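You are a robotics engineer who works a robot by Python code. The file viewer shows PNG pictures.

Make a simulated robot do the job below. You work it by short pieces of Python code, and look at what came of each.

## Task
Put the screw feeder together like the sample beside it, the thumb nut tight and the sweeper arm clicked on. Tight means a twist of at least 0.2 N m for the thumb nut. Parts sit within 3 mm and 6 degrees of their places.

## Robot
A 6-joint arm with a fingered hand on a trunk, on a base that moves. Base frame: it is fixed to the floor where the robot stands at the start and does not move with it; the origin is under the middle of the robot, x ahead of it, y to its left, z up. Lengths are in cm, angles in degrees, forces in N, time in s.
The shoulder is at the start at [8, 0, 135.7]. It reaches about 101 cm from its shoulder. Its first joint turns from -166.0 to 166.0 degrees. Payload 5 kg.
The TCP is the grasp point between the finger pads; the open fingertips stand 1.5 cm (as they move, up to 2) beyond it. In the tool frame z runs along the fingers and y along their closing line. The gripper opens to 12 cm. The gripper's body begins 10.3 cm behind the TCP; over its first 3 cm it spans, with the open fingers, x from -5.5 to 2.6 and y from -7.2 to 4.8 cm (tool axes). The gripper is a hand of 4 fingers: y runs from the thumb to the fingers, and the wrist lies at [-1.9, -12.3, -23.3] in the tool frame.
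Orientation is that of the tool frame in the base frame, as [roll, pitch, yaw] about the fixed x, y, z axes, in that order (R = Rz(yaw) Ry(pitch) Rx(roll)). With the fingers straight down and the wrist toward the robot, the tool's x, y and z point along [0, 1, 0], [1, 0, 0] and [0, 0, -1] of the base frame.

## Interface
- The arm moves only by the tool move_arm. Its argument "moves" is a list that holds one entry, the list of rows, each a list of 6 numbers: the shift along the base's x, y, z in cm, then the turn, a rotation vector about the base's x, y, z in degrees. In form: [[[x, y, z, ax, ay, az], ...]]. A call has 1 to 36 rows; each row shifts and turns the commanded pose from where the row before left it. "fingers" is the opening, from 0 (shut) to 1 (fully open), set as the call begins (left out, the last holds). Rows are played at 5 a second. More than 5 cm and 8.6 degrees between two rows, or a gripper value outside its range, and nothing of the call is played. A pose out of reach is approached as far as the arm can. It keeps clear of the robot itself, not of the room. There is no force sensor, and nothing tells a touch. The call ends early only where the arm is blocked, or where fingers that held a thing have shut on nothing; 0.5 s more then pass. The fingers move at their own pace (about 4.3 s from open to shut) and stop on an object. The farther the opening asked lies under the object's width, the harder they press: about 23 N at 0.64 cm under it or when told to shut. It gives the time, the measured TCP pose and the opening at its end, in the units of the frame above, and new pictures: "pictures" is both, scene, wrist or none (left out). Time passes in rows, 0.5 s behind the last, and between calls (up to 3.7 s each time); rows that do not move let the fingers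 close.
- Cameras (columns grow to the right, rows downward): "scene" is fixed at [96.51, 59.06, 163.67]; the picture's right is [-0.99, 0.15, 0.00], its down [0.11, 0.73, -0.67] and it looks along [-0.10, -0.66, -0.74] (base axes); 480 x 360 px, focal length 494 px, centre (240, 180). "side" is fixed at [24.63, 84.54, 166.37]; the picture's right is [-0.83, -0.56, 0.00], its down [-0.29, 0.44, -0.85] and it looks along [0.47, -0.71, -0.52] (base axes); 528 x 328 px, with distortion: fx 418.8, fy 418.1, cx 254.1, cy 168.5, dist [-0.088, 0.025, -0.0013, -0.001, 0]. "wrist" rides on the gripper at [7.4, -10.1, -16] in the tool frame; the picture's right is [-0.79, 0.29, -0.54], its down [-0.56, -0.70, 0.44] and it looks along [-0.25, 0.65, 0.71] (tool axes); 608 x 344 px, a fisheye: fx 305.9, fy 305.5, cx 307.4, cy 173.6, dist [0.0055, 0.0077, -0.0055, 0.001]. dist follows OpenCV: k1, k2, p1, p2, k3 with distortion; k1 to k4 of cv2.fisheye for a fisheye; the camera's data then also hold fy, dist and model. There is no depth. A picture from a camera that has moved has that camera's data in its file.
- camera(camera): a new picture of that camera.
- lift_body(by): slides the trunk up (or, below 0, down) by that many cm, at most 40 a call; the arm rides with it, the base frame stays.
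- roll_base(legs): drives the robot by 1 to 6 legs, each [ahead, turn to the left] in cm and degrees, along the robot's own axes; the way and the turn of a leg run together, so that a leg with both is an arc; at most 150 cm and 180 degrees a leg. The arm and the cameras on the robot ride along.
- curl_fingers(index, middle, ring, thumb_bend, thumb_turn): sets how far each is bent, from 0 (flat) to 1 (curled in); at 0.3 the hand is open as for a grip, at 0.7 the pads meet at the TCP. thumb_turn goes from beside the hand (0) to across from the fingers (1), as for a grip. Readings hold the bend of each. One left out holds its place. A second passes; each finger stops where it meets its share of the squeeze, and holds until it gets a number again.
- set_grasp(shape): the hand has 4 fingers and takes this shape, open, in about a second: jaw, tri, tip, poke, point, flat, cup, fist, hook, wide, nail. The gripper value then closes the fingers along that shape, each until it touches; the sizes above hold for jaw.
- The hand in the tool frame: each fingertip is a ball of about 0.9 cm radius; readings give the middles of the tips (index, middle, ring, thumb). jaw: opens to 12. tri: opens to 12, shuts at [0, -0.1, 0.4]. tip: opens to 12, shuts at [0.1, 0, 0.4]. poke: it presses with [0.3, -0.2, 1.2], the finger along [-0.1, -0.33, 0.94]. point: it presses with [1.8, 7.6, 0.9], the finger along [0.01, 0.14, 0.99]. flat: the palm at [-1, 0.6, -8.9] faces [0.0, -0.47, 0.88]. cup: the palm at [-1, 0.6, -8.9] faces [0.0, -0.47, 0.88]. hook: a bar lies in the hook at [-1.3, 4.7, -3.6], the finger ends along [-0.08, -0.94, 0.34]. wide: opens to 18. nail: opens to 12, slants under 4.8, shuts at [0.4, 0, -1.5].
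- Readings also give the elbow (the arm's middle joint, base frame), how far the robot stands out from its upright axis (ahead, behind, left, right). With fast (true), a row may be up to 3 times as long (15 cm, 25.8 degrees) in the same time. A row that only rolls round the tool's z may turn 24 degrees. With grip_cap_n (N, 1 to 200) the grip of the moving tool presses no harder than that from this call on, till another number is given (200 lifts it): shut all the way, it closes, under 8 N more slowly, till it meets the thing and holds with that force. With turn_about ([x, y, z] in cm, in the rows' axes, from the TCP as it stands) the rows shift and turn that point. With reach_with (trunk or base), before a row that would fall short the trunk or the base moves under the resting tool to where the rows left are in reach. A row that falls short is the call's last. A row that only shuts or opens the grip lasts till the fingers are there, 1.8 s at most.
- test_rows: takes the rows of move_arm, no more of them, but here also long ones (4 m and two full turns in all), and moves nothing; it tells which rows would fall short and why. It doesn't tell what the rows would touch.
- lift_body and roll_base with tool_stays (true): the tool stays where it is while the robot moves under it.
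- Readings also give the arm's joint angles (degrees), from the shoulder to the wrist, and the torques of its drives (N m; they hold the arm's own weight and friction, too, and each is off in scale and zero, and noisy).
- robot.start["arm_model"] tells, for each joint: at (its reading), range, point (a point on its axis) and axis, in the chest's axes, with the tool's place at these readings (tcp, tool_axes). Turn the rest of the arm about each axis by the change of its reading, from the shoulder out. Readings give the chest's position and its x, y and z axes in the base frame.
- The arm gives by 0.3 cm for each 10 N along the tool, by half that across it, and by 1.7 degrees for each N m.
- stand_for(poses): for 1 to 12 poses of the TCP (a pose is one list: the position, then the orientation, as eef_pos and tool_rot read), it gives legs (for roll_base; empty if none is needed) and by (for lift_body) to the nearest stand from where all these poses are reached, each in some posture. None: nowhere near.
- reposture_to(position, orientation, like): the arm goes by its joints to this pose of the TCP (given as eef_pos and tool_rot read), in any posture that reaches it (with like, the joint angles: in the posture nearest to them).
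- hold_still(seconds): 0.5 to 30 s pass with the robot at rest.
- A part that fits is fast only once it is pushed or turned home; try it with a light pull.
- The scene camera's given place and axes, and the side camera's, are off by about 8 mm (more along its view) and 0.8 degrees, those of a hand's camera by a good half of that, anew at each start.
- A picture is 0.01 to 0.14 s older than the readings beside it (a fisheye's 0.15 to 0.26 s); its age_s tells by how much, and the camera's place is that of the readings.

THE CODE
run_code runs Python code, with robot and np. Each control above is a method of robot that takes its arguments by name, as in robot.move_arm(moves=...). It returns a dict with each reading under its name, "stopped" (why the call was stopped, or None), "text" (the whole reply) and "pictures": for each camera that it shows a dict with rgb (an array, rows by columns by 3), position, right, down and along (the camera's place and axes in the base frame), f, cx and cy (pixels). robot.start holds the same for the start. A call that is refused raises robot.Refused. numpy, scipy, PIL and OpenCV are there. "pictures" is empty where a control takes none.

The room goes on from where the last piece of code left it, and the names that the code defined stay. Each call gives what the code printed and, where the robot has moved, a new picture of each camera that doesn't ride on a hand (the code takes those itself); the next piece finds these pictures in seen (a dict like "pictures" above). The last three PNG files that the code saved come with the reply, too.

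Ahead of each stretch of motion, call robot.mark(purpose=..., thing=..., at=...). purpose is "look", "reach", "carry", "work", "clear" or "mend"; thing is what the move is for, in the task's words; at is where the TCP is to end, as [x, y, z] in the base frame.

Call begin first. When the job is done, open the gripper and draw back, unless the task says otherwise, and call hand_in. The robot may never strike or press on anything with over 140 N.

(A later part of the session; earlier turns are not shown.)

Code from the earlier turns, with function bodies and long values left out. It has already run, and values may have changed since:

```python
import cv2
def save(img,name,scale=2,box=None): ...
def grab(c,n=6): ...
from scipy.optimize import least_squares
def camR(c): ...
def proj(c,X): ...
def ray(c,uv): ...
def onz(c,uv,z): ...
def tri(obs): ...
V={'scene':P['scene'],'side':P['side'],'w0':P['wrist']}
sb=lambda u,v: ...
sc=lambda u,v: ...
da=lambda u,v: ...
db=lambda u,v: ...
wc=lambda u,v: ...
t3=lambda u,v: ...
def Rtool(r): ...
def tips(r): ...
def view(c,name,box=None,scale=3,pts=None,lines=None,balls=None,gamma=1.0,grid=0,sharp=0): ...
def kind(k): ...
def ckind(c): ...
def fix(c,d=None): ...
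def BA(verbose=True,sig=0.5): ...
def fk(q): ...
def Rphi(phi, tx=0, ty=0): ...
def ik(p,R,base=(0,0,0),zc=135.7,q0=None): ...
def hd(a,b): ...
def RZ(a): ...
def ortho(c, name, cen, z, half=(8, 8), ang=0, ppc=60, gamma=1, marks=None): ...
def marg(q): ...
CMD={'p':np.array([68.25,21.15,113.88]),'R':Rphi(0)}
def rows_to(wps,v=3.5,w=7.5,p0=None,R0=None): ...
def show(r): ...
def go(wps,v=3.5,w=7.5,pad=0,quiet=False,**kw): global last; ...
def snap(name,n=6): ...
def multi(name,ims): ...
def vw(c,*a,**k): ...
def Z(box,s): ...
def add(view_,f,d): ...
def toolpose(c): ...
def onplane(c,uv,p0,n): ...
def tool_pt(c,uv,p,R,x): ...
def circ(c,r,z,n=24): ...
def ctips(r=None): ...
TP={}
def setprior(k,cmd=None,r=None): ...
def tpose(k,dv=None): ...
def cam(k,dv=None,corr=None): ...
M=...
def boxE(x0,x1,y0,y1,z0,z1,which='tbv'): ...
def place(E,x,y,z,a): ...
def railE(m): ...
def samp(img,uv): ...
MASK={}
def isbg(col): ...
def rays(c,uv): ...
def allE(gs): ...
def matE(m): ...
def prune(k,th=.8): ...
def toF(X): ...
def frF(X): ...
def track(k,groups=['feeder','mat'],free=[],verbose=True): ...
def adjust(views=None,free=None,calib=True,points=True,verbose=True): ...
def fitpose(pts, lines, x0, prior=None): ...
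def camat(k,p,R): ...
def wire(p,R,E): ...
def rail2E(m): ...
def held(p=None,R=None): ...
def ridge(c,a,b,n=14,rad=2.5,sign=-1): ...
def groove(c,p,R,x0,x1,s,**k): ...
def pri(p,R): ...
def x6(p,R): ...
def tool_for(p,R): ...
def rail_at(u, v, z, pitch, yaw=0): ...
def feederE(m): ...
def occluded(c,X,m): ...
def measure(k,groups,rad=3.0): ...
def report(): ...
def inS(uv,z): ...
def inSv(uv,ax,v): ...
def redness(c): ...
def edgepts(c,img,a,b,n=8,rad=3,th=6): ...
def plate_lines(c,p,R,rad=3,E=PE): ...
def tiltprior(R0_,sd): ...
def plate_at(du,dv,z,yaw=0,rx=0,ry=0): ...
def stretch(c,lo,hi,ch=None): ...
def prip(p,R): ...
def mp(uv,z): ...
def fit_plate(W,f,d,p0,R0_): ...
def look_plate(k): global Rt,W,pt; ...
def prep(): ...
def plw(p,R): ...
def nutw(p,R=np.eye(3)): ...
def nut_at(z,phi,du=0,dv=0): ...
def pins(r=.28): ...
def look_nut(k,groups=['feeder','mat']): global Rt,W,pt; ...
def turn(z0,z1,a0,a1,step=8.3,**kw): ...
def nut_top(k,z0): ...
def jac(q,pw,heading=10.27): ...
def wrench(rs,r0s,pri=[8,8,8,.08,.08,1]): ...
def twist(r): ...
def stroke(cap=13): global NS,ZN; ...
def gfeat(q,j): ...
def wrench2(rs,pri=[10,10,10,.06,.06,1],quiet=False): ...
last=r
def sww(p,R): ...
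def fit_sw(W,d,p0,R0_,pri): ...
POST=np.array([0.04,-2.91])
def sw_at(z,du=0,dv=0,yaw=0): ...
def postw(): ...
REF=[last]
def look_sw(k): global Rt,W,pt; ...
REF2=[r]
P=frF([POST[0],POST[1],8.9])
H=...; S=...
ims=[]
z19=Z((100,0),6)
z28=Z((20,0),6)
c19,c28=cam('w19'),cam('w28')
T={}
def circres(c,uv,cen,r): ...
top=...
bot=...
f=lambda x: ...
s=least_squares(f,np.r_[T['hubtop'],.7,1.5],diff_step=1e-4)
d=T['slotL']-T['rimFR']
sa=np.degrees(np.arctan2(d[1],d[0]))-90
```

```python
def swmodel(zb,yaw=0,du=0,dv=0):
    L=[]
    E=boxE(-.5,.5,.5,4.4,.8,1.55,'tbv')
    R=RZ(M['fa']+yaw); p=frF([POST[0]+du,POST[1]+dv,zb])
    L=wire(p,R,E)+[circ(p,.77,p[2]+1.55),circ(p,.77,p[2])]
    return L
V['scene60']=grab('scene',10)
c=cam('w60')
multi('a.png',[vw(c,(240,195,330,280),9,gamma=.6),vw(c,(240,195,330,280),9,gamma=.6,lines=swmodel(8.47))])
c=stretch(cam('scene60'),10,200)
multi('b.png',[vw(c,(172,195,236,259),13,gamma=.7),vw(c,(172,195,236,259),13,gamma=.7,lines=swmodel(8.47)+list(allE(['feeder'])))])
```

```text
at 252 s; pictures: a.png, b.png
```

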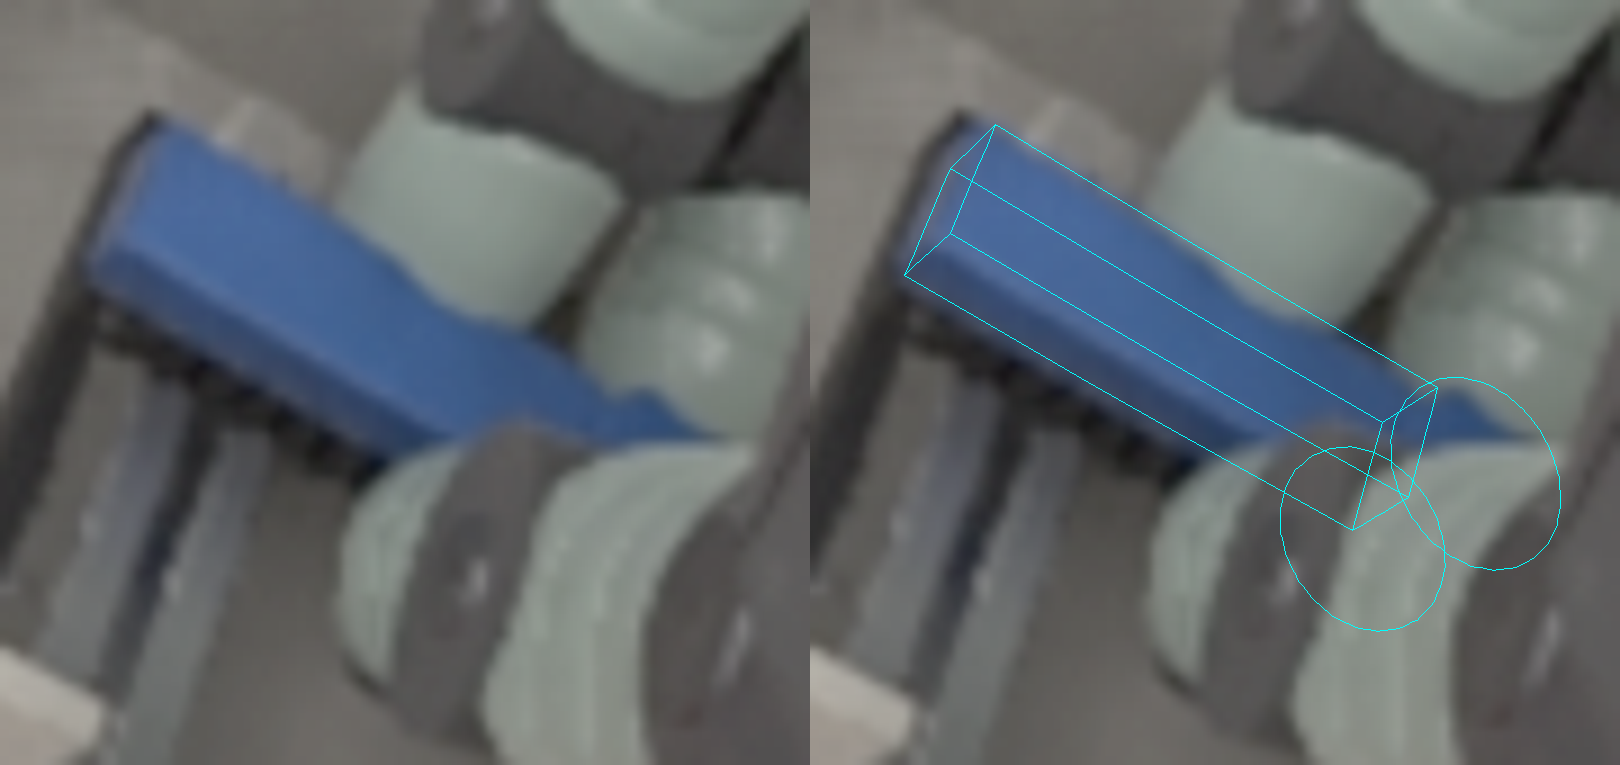

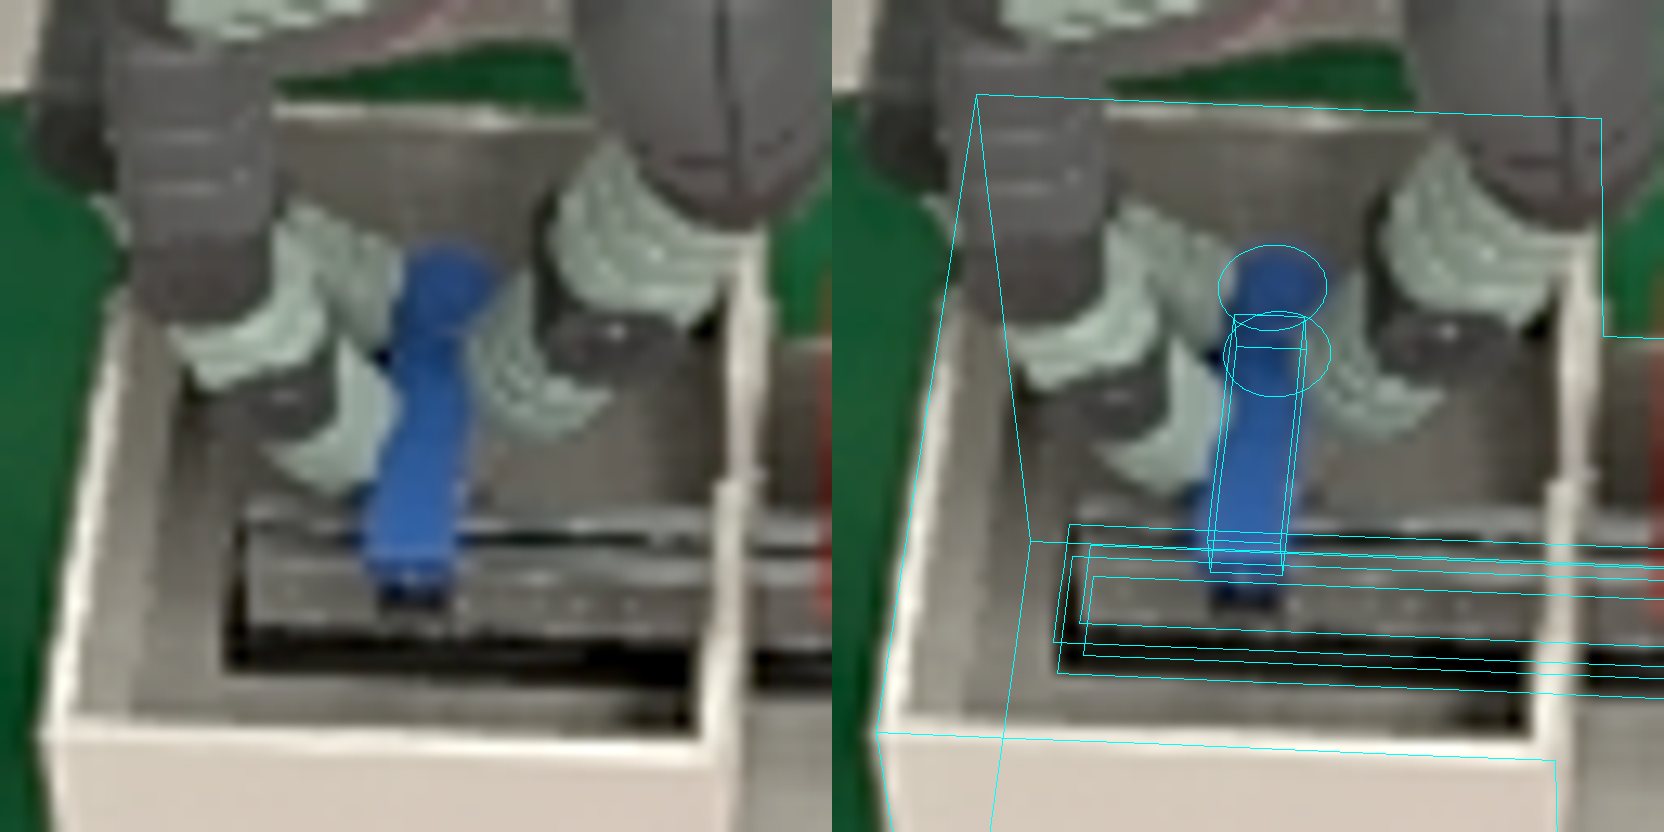

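```python
V['scene60']=grab('scene',16)
r=go([sw_at(8.3),(*sw_at(8.75),0.15)],v=0.5,pad=2)
wrench([r],REF2); 
look_sw('w61'); V['scene61']=grab('scene',16)
def endprof(k):
    a=V[k]['rgb'].astype(float)[230:246,202:206].mean(1); return a
for k in ['scene56','scene57','scene58','scene59','scene60','scene61']:
    print(k,endprof(k).sum(1).round()[4:14])
```

```text
t 253.4 stopped None cmd [94.23  4.56 92.19] err [-0.06  0.1  -0.12] rot err [ 0.19 -0.08 -0.09] w 0.64
  q [46.3, 6.5, 0.0, 93.3, 17.8, -62.8, -27.2] tq [1.82, 13.77, 0.02, 9.18, 1.1, 1.64, -0.2] chest [37.95, 29.07, 152.56]
  tips [[1.2, 1.01, 0.57], [-1.17, 1.17, 0.48], [-3.28, -0.53, -7.77], [0.15, -1.51, 0.36]] bend [0.68, 0.68, 1.0, 0.66, 1.0]
   hand exerts F [ 1.1  -0.63  2.13] M [ 0.01 -0.01  0.07] sd [1.22 0.67 1.34 0.08 0.08 0.11]
w61 cam in cmd tool [  7.24 -10.02 -15.84] in read tool [  7.2   -9.93 -15.94]
  w61 152 edge rms 0.16 [ 0.01 -0.01 -0.05  0.21 -0.01 -0.08]
  true-cmd [ 0.   -0.04 -0.14] [ 0.29 -0.07 -0.19]
rigid hub bottom [ 0.04 -2.94  8.6 ]
scene56 [198. 198. 204. 220. 153. 143.  78.  68. 123. 125.]
scene57 [197. 202. 200. 220. 151. 156. 103.  64. 118. 130.]
scene58 [188. 190. 227. 152. 142.  68.  94. 142. 144. 131.]
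scene59 [188. 191. 228. 152. 140.  68.  94. 144. 144. 131.]
scene60 [198. 201. 203. 221. 148. 157.  74.  61. 120. 128.]
scene61 [198. 198. 201. 224. 140. 151.  64.  62. 123. 124.]
at 253 s; pictures: scene, side, a.png
```

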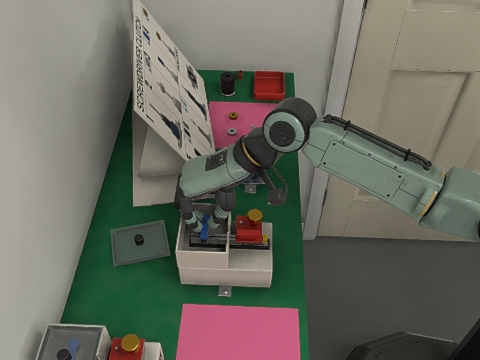

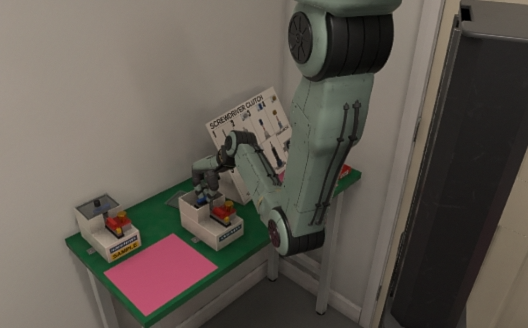

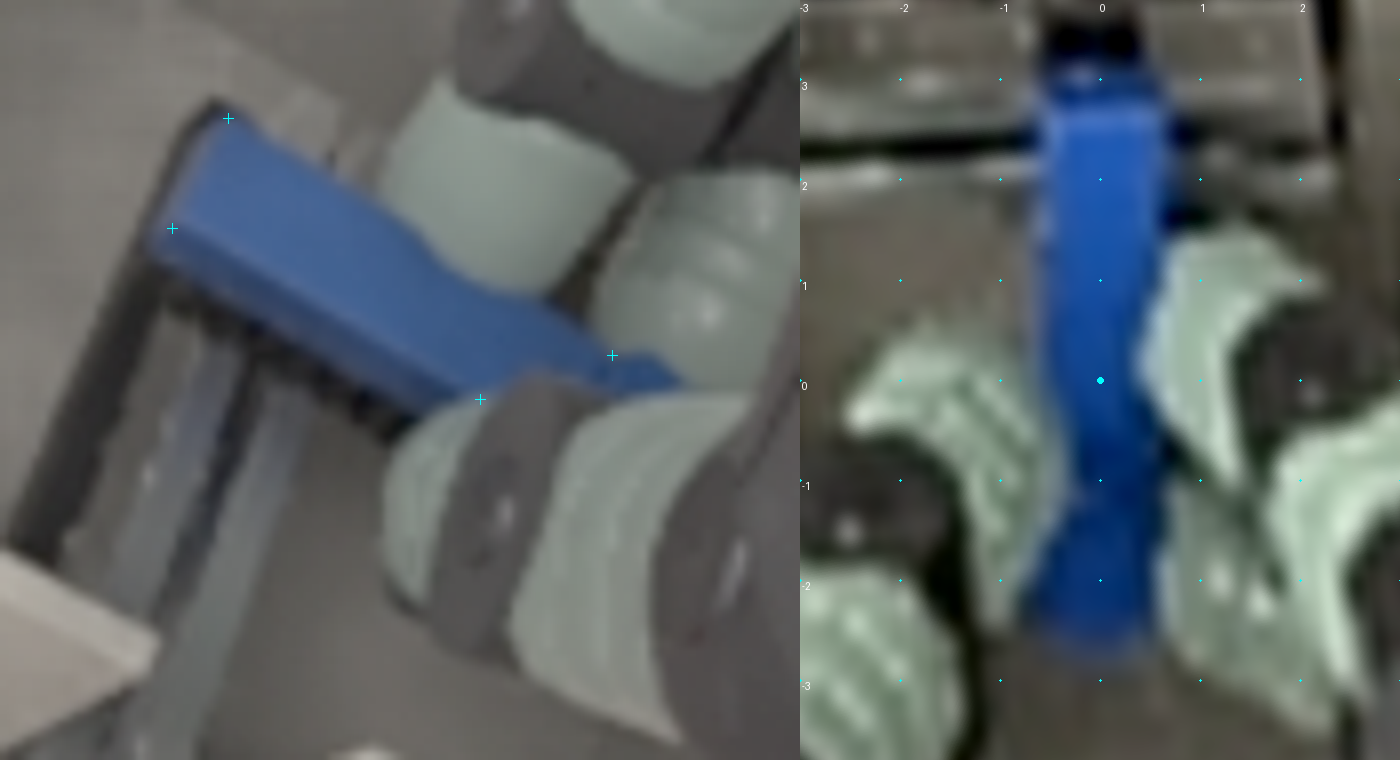

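```python
r=go([sw_at(8.92)],v=0.17,pad=2)
wrench([r],REF2+REF); 
look_sw('w62'); V['scene62']=grab('scene',16)
for k in ['scene59','scene60','scene61','scene62']:
    print(k,endprof(k).sum(1).round()[4:14])
```

```text
t 254.2 stopped None cmd [94.23  4.56 92.36] err [ 0.09 -0.13  0.11] rot err [0.21 0.02 0.01] w 0.64
  q [46.3, 6.7, 0.0, 93.6, 17.6, -63.4, -26.9] tq [1.9, 12.32, 0.14, 8.62, 0.87, 1.47, -0.17] chest [37.91, 29.08, 152.57]
  tips [[1.14, 0.98, 0.58], [-1.17, 1.17, 0.48], [-3.28, -0.53, -7.77], [0.15, -1.51, 0.36]] bend [0.68, 0.68, 1.0, 0.66, 1.0]
   hand exerts F [ 0.26 -0.39  1.24] M [ 0.   -0.01 -0.03] sd [1.06 0.6  1.17 0.08 0.08 0.1 ]
w62 cam in cmd tool [  7.18  -9.95 -16.19] in read tool [  7.35 -10.09 -16.06]
  w62 153 edge rms 0.18 [ 0.03  0.05 -0.01  0.17 -0.09 -0.14]
  true-cmd [ 0.07 -0.06  0.07] [ 0.27 -0.07 -0.19]
rigid hub bottom [ 0.12 -2.95  8.98]
scene59 [188. 191. 228. 152. 140.  68.  94. 144. 144. 131.]
scene60 [198. 201. 203. 221. 148. 157.  74.  61. 120. 128.]
scene61 [198. 198. 201. 224. 140. 151.  64.  62. 123. 124.]
scene62 [194. 198. 217. 162. 133.  70. 116. 157. 153. 131.]
at 254 s; pictures: scene, side, a.png
```

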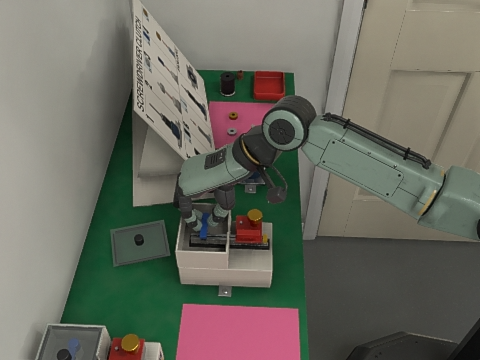

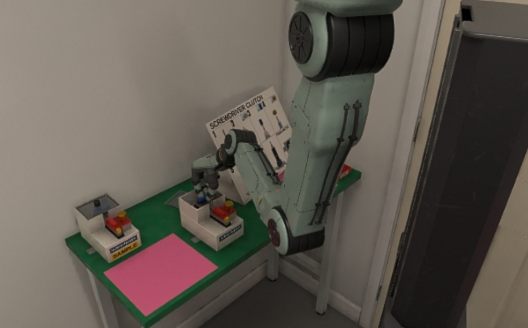

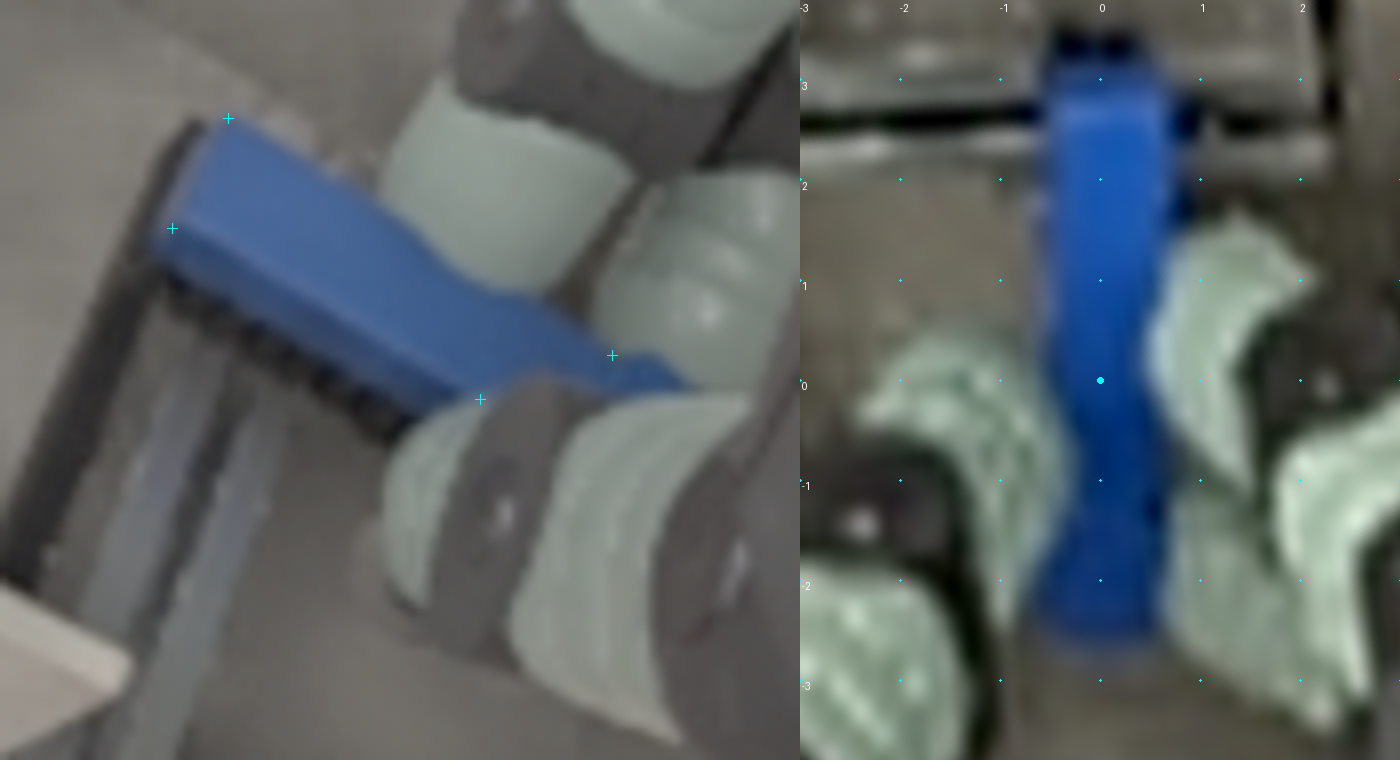

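```python
rs=[robot.camera(camera='scene') for i in range(4)]
for r in rs: print(r.get('joint torques'),r.get('eef_pos'),r.get('time_s'))
def swfit(k):
    c=cam(k); a=c['rgb'].astype(float); img=a[...,0]*1.0; lum=a@[.299,.587,.114]
    p0,R0=held(*tpose(k)); z0=toF(p0)[2]
    R=RZ(M['fa']); p=frF([POST[0]-.02,POST[1],z0-.05])
    out=[]
    for (A,B,im,th) in [((.5,2.9,1.55),(.5,3.9,1.55),lum,1),((-.5,2.2,.8),(-.5,4.1,.8),a[...,2],1),((-.4,4.45,1.55),(.4,4.45,1.55),a[...,2],1)]:
        A=p+R@A; B=p+R@B; q=edgepts(c,im,A,B,12,2.5,th)
        n=np.cross(B-A,[0,0,1]); n/=np.linalg.norm(n)
        out.append(np.median([onplane(c,uv,A,n)[2]-A[2] for uv in q])+z0-.05 if q else np.nan)
    print(k,'cmd',toF(held(*V[k]['cmd'])[0])[2].round(2),'rigid',toF(p0),'edges',np.array(out),V[k]['r']['joint torques'])
for k in ['w55','w56','w57','w58','w59','w60','w61','w62']:
    try:
        if k not in TP: MASK[k]=MASK['w54']; track(k,verbose=False)
        swfit(k)
    except Exception as e: print(k,e)
for k in ['scene55','scene56']: print(k,endprof(k).sum(1).round()[4:14])
```

```text
None None None
None None None
None None None
None None None
w55 cmd 9.0 rigid [-0.05 -2.84  9.09] edges [9.17 9.15 8.51] [0.95, 8.36, 0.33, 7.14, 0.84, 0.38, -0.2]
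w56 cmd 8.45 rigid [ 0.   -2.88  8.66] edges [8.44 8.89 7.85] [1.61, 9.75, -0.18, 6.53, 0.45, 0.92, -0.32]
  true-cmd [ 0.01 -0.04  1.  ] [-0.05 -0.74 -0.17]
w57 cmd 7.5 rigid [ 0.07 -2.94  8.5 ] edges [8.45 8.31 7.75] [1.45, 4.07, -0.02, 0.09, -0.74, -0.23, -0.43]
w58 cmd 8.85 rigid [ 0.08 -2.94  8.79] edges [8.72 8.57 8.13] [1.61, 12.15, 1.16, 7.25, 0.68, 1.13, -0.31]
w59 cmd 8.85 rigid [ 0.08 -2.94  8.79] edges [8.72 8.56 8.16] [1.61, 12.15, 1.16, 7.25, 0.68, 1.13, -0.31]
w60 cmd 7.0 rigid [ 0.11 -2.96  8.44] edges [8.49 8.34 7.83] [2.13, 1.92, 0.36, -1.77, -1.22, -0.54, -0.53]
w61 cmd 8.75 rigid [ 0.04 -2.94  8.6 ] edges [8.48 8.33 7.91] [1.82, 13.77, 0.02, 9.18, 1.1, 1.64, -0.2]
w62 cmd 8.92 rigid [ 0.12 -2.95  8.98] edges [8.97 8.84 8.25] [1.9, 12.32, 0.14, 8.62, 0.87, 1.47, -0.17]
scene55 [199. 202. 232. 140. 128.  66. 111. 155. 152. 130.]
scene56 [198. 198. 204. 220. 153. 143.  78.  68. 123. 125.]
at 254 s; pictures: none, as the robot has not moved
```

```python
robot.mark(purpose='work',thing='sweeper arm',at=list(map(float,sw_at(8.55)[0])))
r=go([sw_at(11.0),sw_at(9.6),(*sw_at(8.7),0.3)],v=0.8,pad=2,quiet=True)
def chk(k):
    MASK[k]=MASK['w54']; snap(k,6); track(k,verbose=False); swfit(k); V['scene'+k[1:]]=grab('scene',10); print(endprof('scene'+k[1:]).sum(1).round()[4:14]); wrench([last],REF+REF2)
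chk('w63')
r=go([sw_at(8.52)],v=0.2,pad=1,quiet=True); chk('w64')
```

```text
w63 cam in cmd tool [  7.28  -9.93 -16.17] in read tool [  7.33  -9.96 -16.12]
  true-cmd [ 0.02 -0.07  0.07] [ 0.31  0.02 -0.11]
w63 cmd 8.7 rigid [ 0.07 -2.97  8.76] edges [8.68 8.53 8.09] [1.91, 11.37, 0.56, 7.72, 0.78, 1.21, -0.25]
[194. 197. 205. 173. 154. 118.  66. 123. 142. 131.]
   hand exerts F [ 0.17 -0.33 -0.54] M [ 0.01 -0.01  0.05] sd [1.07 0.6  1.17 0.08 0.08 0.1 ]
w64 cam in cmd tool [  7.33  -9.95 -16.23] in read tool [  7.38 -10.   -16.07]
  true-cmd [ 0.   -0.09  0.15] [ 0.27 -0.05 -0.15]
w64 cmd 8.52 rigid [ 0.05 -2.99  8.67] edges [8.55 8.4  7.95] [1.99, 10.07, 0.56, 6.9, 0.5, 1.13, -0.3]
[194. 197. 198. 208. 162. 116.  58. 101. 128. 126.]
   hand exerts F [ 0.46 -0.9  -2.84] M [-0.   -0.01  0.05] sd [1.07 0.6  1.17 0.08 0.08 0.1 ]
at 257 s; pictures: scene, side
```

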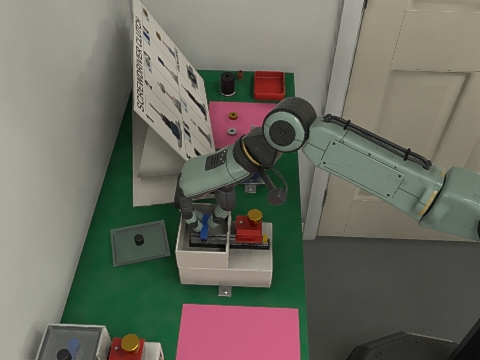

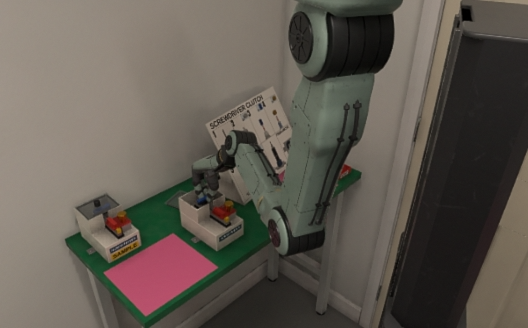

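```python
r=go([sw_at(8.36)],v=0.2,pad=1,quiet=True); chk('w65')
r=go([sw_at(8.15)],v=0.25,pad=1,quiet=True); chk('w66')
```

```text
w65 cam in cmd tool [  7.29 -10.03 -16.2 ] in read tool [  7.38 -10.08 -16.02]
  true-cmd [-0.02 -0.07  0.27] [ 0.21 -0.15 -0.15]
w65 cmd 8.36 rigid [ 0.04 -2.98  8.62] edges [8.46 8.32 7.95] [1.45, 9.94, 0.59, 6.14, 0.18, 0.86, -0.27]
[202. 205. 206. 231. 147. 132.  75.  83. 122. 126.]
   hand exerts F [ 0.41 -0.85 -4.42] M [-0.02  0.02 -0.02] sd [1.07 0.6  1.17 0.08 0.08 0.1 ]
w66 cam in cmd tool [  7.29 -10.09 -16.31] in read tool [  7.32 -10.12 -16.  ]
  true-cmd [ 0.01 -0.06  0.41] [ 0.16 -0.34 -0.17]
w66 cmd 8.15 rigid [ 0.06 -2.96  8.55] edges [8.45 8.28 7.8 ] [1.16, 8.68, 0.66, 4.27, 0.02, 0.37, -0.39]
[198. 200. 202. 225. 146. 141. 105.  62. 122. 124.]
   hand exerts F [ 0.86 -0.67 -8.16] M [-0.01  0.03  0.11] sd [1.08 0.6  1.18 0.08 0.08 0.1 ]
at 258 s; pictures: scene, side
```

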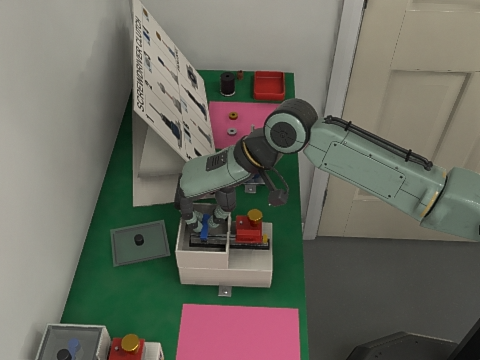

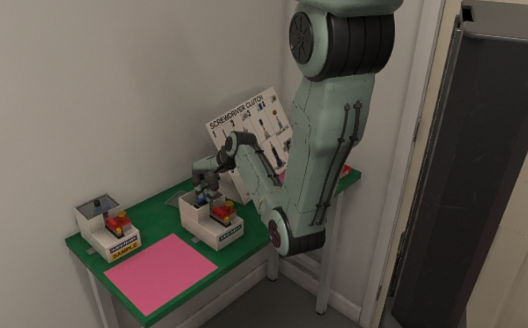

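```python
r=go([sw_at(6.5)],v=0.4,pad=2); chk('w67')
c=cam('w67')
multi('a.png',[vw(cam('w66'),(240,195,330,280),9,gamma=.6,lines=swmodel(8.4)),vw(c,(240,195,330,280),9,gamma=.6,lines=swmodel(8.4))])
```

```text
t 259.7 stopped None cmd [94.23  4.56 89.94] err [ 0.06 -0.    1.83] rot err [-0.58 -1.86 -0.29] w 0.71
  q [46.5, 6.2, 0.0, 92.1, 18.7, -59.9, -28.2] tq [1.33, -2.14, 0.29, -6.14, -2.03, -1.38, -0.68] chest [37.5, 29.21, 152.66]
  tips [[1.09, 0.99, 0.58], [-1.06, 1.12, 0.39], [-3.28, -0.53, -7.77], [0.15, -1.51, 0.36]] bend [0.69, 0.69, 1.0, 0.66, 1.0]
w67 cam in cmd tool [  7.36 -10.26 -17.49] in read tool [  7.24  -9.93 -16.04]
  true-cmd [ 0.06 -0.09  1.86] [-0.29 -1.58 -0.29]
w67 cmd 6.5 rigid [ 0.15 -2.98  8.36] edges [8.42 8.3  7.68] [1.33, -2.14, 0.29, -6.14, -2.03, -1.38, -0.68]
[196. 198. 203. 224. 152. 152. 110.  64. 119. 128.]
   hand exerts F [  4.76  -3.6  -32.62] M [-0.03  0.03  0.02] sd [1.12 0.61 1.19 0.08 0.08 0.1 ]
at 260 s; pictures: scene, side, a.png
```

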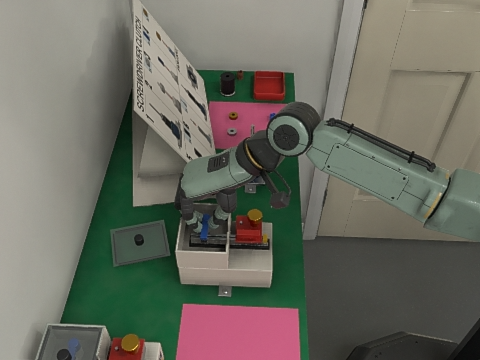

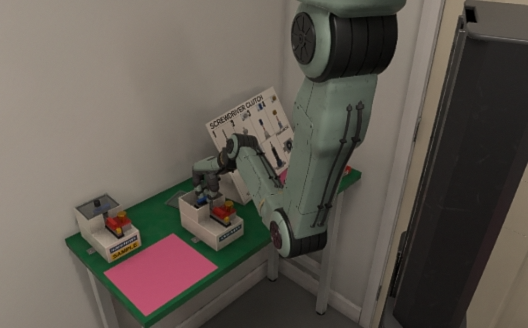

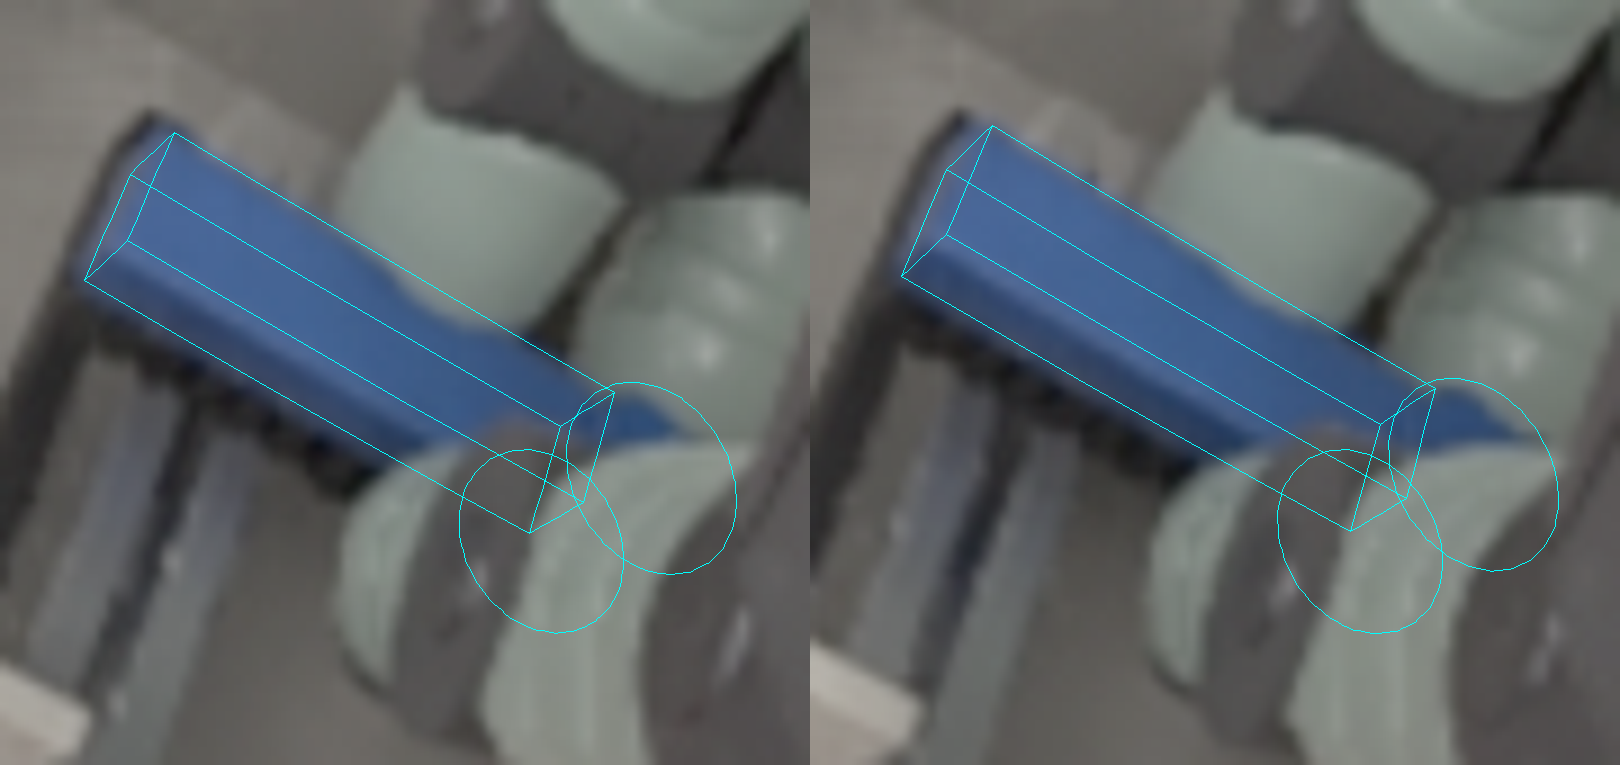

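```python
r=go([sw_at(8.3),(*sw_at(8.72),0.14)],v=0.5,pad=2); chk('w68')
```

```text
t 261.6 stopped None cmd [94.23  4.56 92.16] err [ 0.04 -0.1  -0.05] rot err [ 0.07 -0.15 -0.29] w 0.66
  q [46.3, 6.4, 0.0, 93.3, 17.8, -62.5, -27.1] tq [0.7, 12.38, 0.42, 8.45, 1.49, 0.96, -0.16] chest [38.16, 29.03, 152.72]
  tips [[1.09, 0.99, 0.58], [-1.13, 1.14, 0.39], [-3.28, -0.53, -7.77], [0.15, -1.51, 0.36]] bend [0.69, 0.68, 1.0, 0.66, 1.0]
w68 cam in cmd tool [  7.37 -10.02 -15.84] in read tool [  7.43 -10.08 -15.91]
  true-cmd [ 0.02 -0.05 -0.15] [ 0.24 -0.17 -0.3 ]
w68 cmd 8.72 rigid [ 0.07 -2.95  8.57] edges [8.44 8.29 7.97] [0.7, 12.38, 0.42, 8.45, 1.49, 0.96, -0.16]
[197. 199. 202. 224. 141. 146.  78.  61. 122. 124.]
   hand exerts F [-0.16  2.32  2.18] M [ 0.02 -0.    0.11] sd [1.08 0.6  1.17 0.08 0.08 0.1 ]
at 262 s; pictures: scene, side
```

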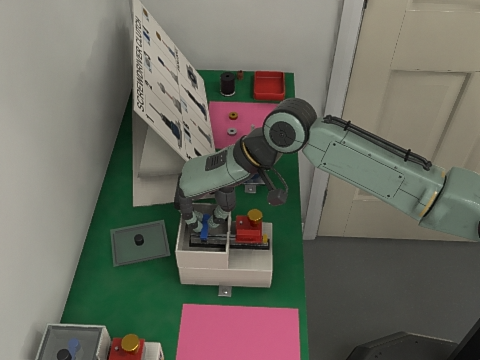

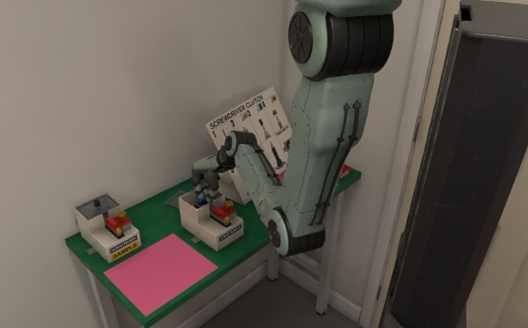

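```python
p1=sw_at(8.5)[0]+[0,0,4.6]
robot.mark(purpose='clear',thing='sweeper arm',at=list(map(float,p1)))
r=go([sw_at(8.48)],v=0.3,pad=2,fingers=0.18)
chk('w69')
view(cam('w69'),'a.png',(150,100,420,344),4,gamma=.6)
```

```text
t 262.7 stopped None cmd [94.23  4.56 91.92] err [-0.32  0.09  0.05] rot err [ 0.07 -0.15 -0.09] w 2.03
  q [46.5, 6.2, 0.0, 93.4, 18.0, -62.6, -27.4] tq [0.6, 13.36, 0.36, 8.37, 1.33, 2.2, -0.21] chest [37.86, 29.0, 152.53]
  tips [[1.2, 1.87, 0.49], [-1.12, 1.59, 0.44], [-3.28, -0.62, -7.39], [0.01, -2.02, 0.26]] bend [0.63, 0.66, 1.0, 0.62, 1.0]
w69 cam in cmd tool [  7.34 -10.48 -16.08] in read tool [  7.33 -10.13 -16.02]
  true-cmd [-0.1  -0.03  0.13] [ 0.21 -0.18 -0.15]
w69 cmd 8.48 rigid [-0.05 -2.95  8.61] edges [8.46 8.3  7.9 ] [0.6, 13.36, 0.36, 8.37, 1.33, 2.2, -0.21]
[202. 204. 208. 228. 144. 143. 104.  61. 122. 124.]
   hand exerts F [ 5.7  -0.88 -1.46] M [ 0.   -0.02  0.11] sd [1.07 0.6  1.17 0.08 0.08 0.1 ]
at 263 s; pictures: scene, side, a.png
```

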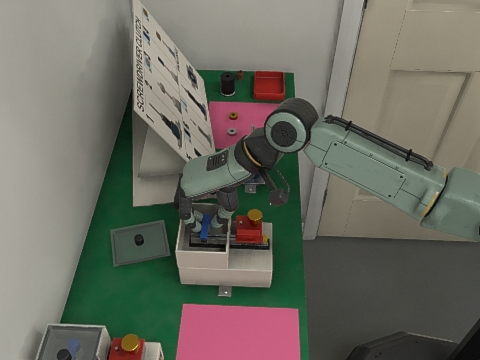

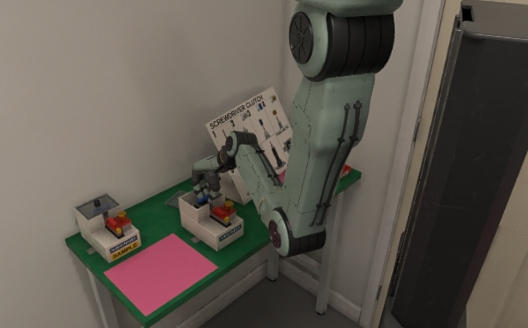

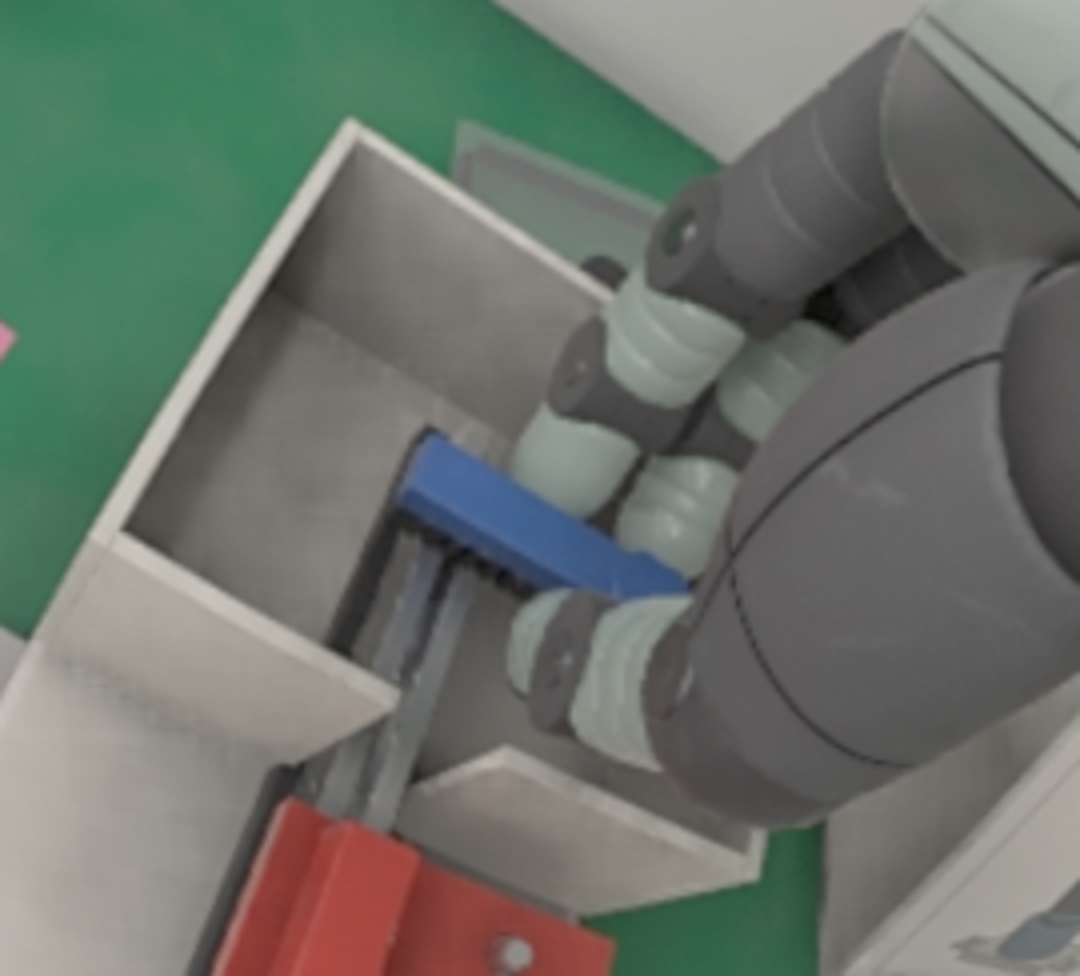

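```python
r=go([(CMD['p']+[0,0,1.4],None,0.5),(p1,None)],v=1.6,pad=2)
MASK['w70']=MASK['w54']; snap('w70',8); W=track('w70'); V['scene70']=grab('scene',16); V['side70']=grab('side',10)
print(endprof('scene70').sum(1).round()[4:14])
view(W,'b.png',None,2.5,gamma=.7)
u,v=proj(W,frF([0,-1,9.5])[None])[0].round().astype(int)
multi('a.png',[vw(W,(u-45,v-40,u+45,v+45),9,gamma=.6),vw(W,(u-45,v-40,u+45,v+45),9,gamma=.6,lines=swmodel(8.4))])
```

```text
t 264.4 stopped None cmd [94.23  4.56 96.54] err [ 0.16  0.06 -0.05] rot err [ 0.19 -0.08  0.01] w 2.1
  q [46.2, 7.4, 0.0, 99.6, 16.8, -69.7, -24.7] tq [1.65, 12.0, 0.21, 7.36, 0.83, 1.18, -0.32] chest [37.93, 29.08, 152.65]
  tips [[1.12, 2.01, 0.55], [-1.14, 2.03, 0.46], [-3.36, -0.76, -6.52], [-0.06, -2.15, 0.4]] bend [0.63, 0.63, 0.95, 0.63, 1.0]
w70 cam in cmd tool [  7.37  -9.95 -16.03] in read tool [  7.34 -10.08 -16.07]
  w70 143 edge rms 0.17 [-0.01 -0.06 -0.11  0.18 -0.   -0.12]
  true-cmd [ 0.08 -0.07 -0.12] [ 0.26 -0.05 -0.18]
[210. 212. 215. 224. 150. 153. 107.  64. 124. 128.]
at 264 s; pictures: scene, side, b.png, a.png
```

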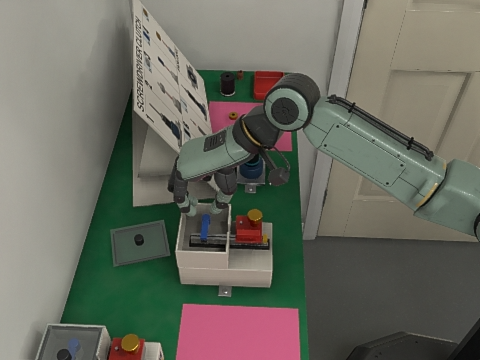

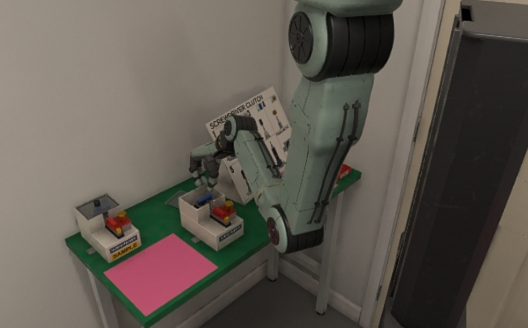

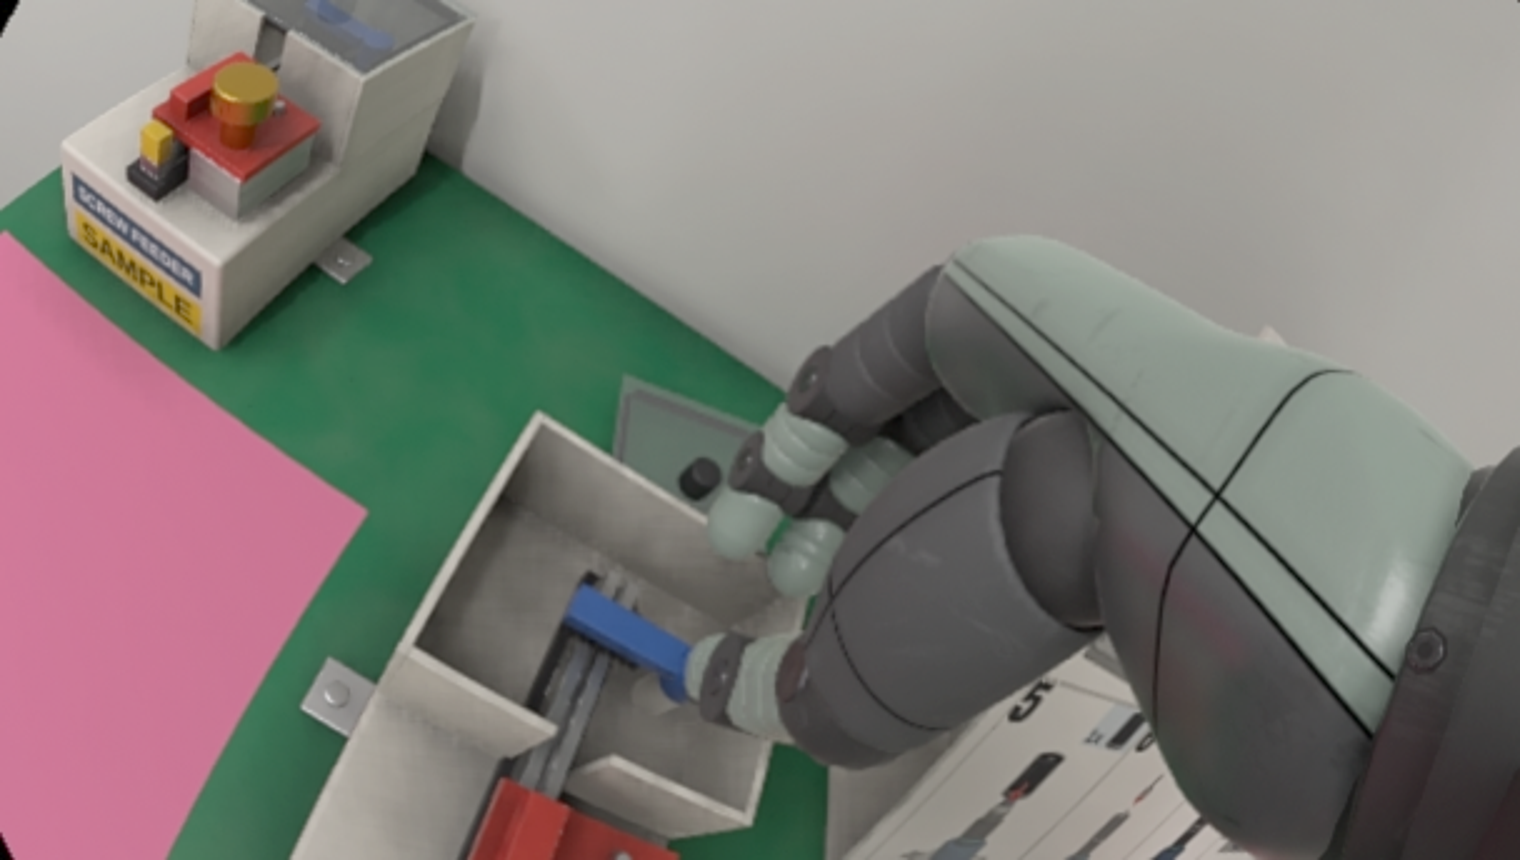

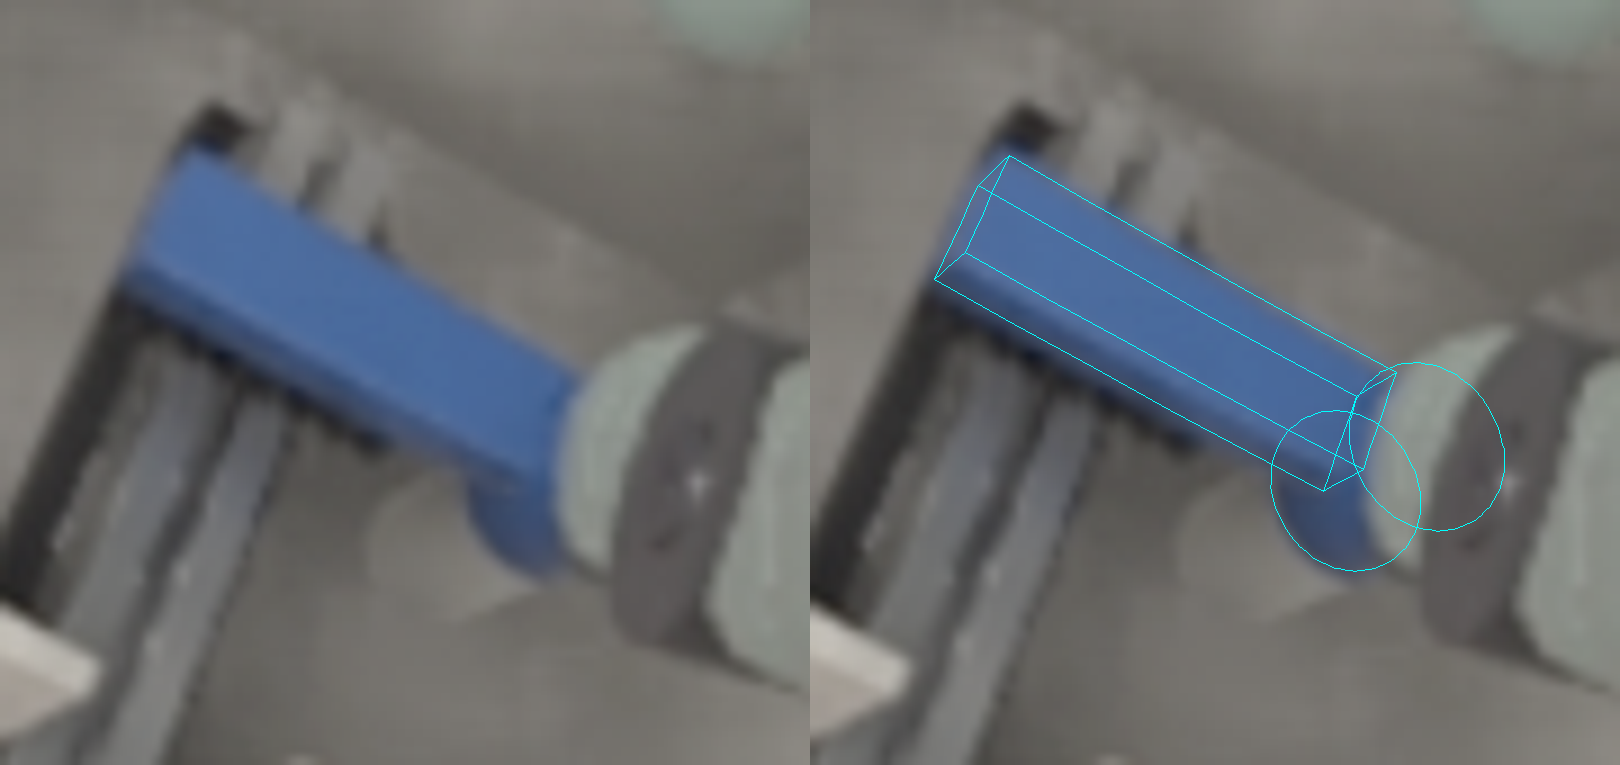

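```python
K=np.array([107.4,.8,82.7]); ims=[]
for k in V:
    if k[0]!='w' or k not in TP: continue
    c=cam(k); print(k,proj(c,K[None])[0].round(),np.linalg.norm(c['position']-K).round(),c['position'].round())
ims=[ortho(cam(k),None,K,82.7,(7,6),6,ppc=42,gamma=.6) for k in ['scene70','w27','w14']]
multi('a.png',ims)
ims=[ortho(cam(k),None,K,82.7,(7,6),6,ppc=42,gamma=.6) for k in ['w70','w23','w28']]
multi('b.png',ims)
```

```text
w0 [349. 182.] 74.0 [ 58.  28. 130.]
w2 [227.  77.] 55.0 [ 66.   2. 119.]
w4 [218.  16.] 46.0 [ 67.  -3. 104.]
w8 [216.  21.] 46.0 [ 67.  -3. 105.]
w10 [254.   6.] 44.0 [ 67.   1. 100.]
w13 [179.  80.] 49.0 [ 67.   2. 111.]
w14 [ 86. 150.] 36.0 [ 97.  18. 112.]
w15 [ 94. 128.] 33.0 [ 96.  19. 108.]
w17 [ 92. 117.] 32.0 [ 97.  19. 106.]
w19 [374. 367.] 32.0 [101.  22. 105.]
w23 [ 74. 127.] 34.0 [ 96.  17. 110.]
w26 [ 80. 109.] 33.0 [ 96.  17. 108.]
w27 [193. 135.] 40.0 [ 96.  23. 114.]
w28 [359. 233.] 34.0 [ 99.  24. 105.]
w31 [394. 298.] 44.0 [ 74.  -0. 111.]
w34 [  8. 208.] 31.0 [ 97.  11. 110.]
w37 [402. 298.] 43.0 [ 74.  -0. 110.]
w45 [  7. 205.] 31.0 [ 97.  11. 110.]
w47 [300. 128.] 43.0 [ 77.  15. 110.]
w50 [-55.  30.] 44.0 [ 75. -18. 106.]
w51 [-122.   27.] 39.0 [ 77. -18. 100.]
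w52 [-123.   26.] 40.0 [ 77. -18. 100.]
w53 [-106.   76.] 43.0 [ 77. -18. 106.]
w54 [289. 185.] 37.0 [ 85.  14. 110.]
w55 [295. 179.] 37.0 [ 85.  14. 108.]
w56 [297. 178.] 36.0 [ 85.  14. 108.]
w57 [295. 178.] 36.0 [ 85.  14. 108.]
w58 [295. 178.] 36.0 [ 85.  14. 108.]
w59 [295. 178.] 36.0 [ 85.  14. 108.]
w60 [295. 178.] 36.0 [ 85.  14. 108.]
w61 [296. 177.] 36.0 [ 85.  14. 108.]
w62 [294. 179.] 36.0 [ 85.  14. 108.]
w63 [295. 178.] 36.0 [ 85.  14. 108.]
w64 [296. 177.] 36.0 [ 85.  14. 108.]
w65 [296. 177.] 36.0 [ 85.  14. 108.]
w66 [296. 178.] 36.0 [ 85.  14. 108.]
w67 [294. 179.] 36.0 [ 85.  14. 107.]
w68 [296. 177.] 36.0 [ 85.  14. 108.]
w69 [296. 177.] 36.0 [ 85.  14. 108.]
w70 [278. 194.] 39.0 [ 85.  14. 112.]
at 264 s; pictures: a.png, b.png
```

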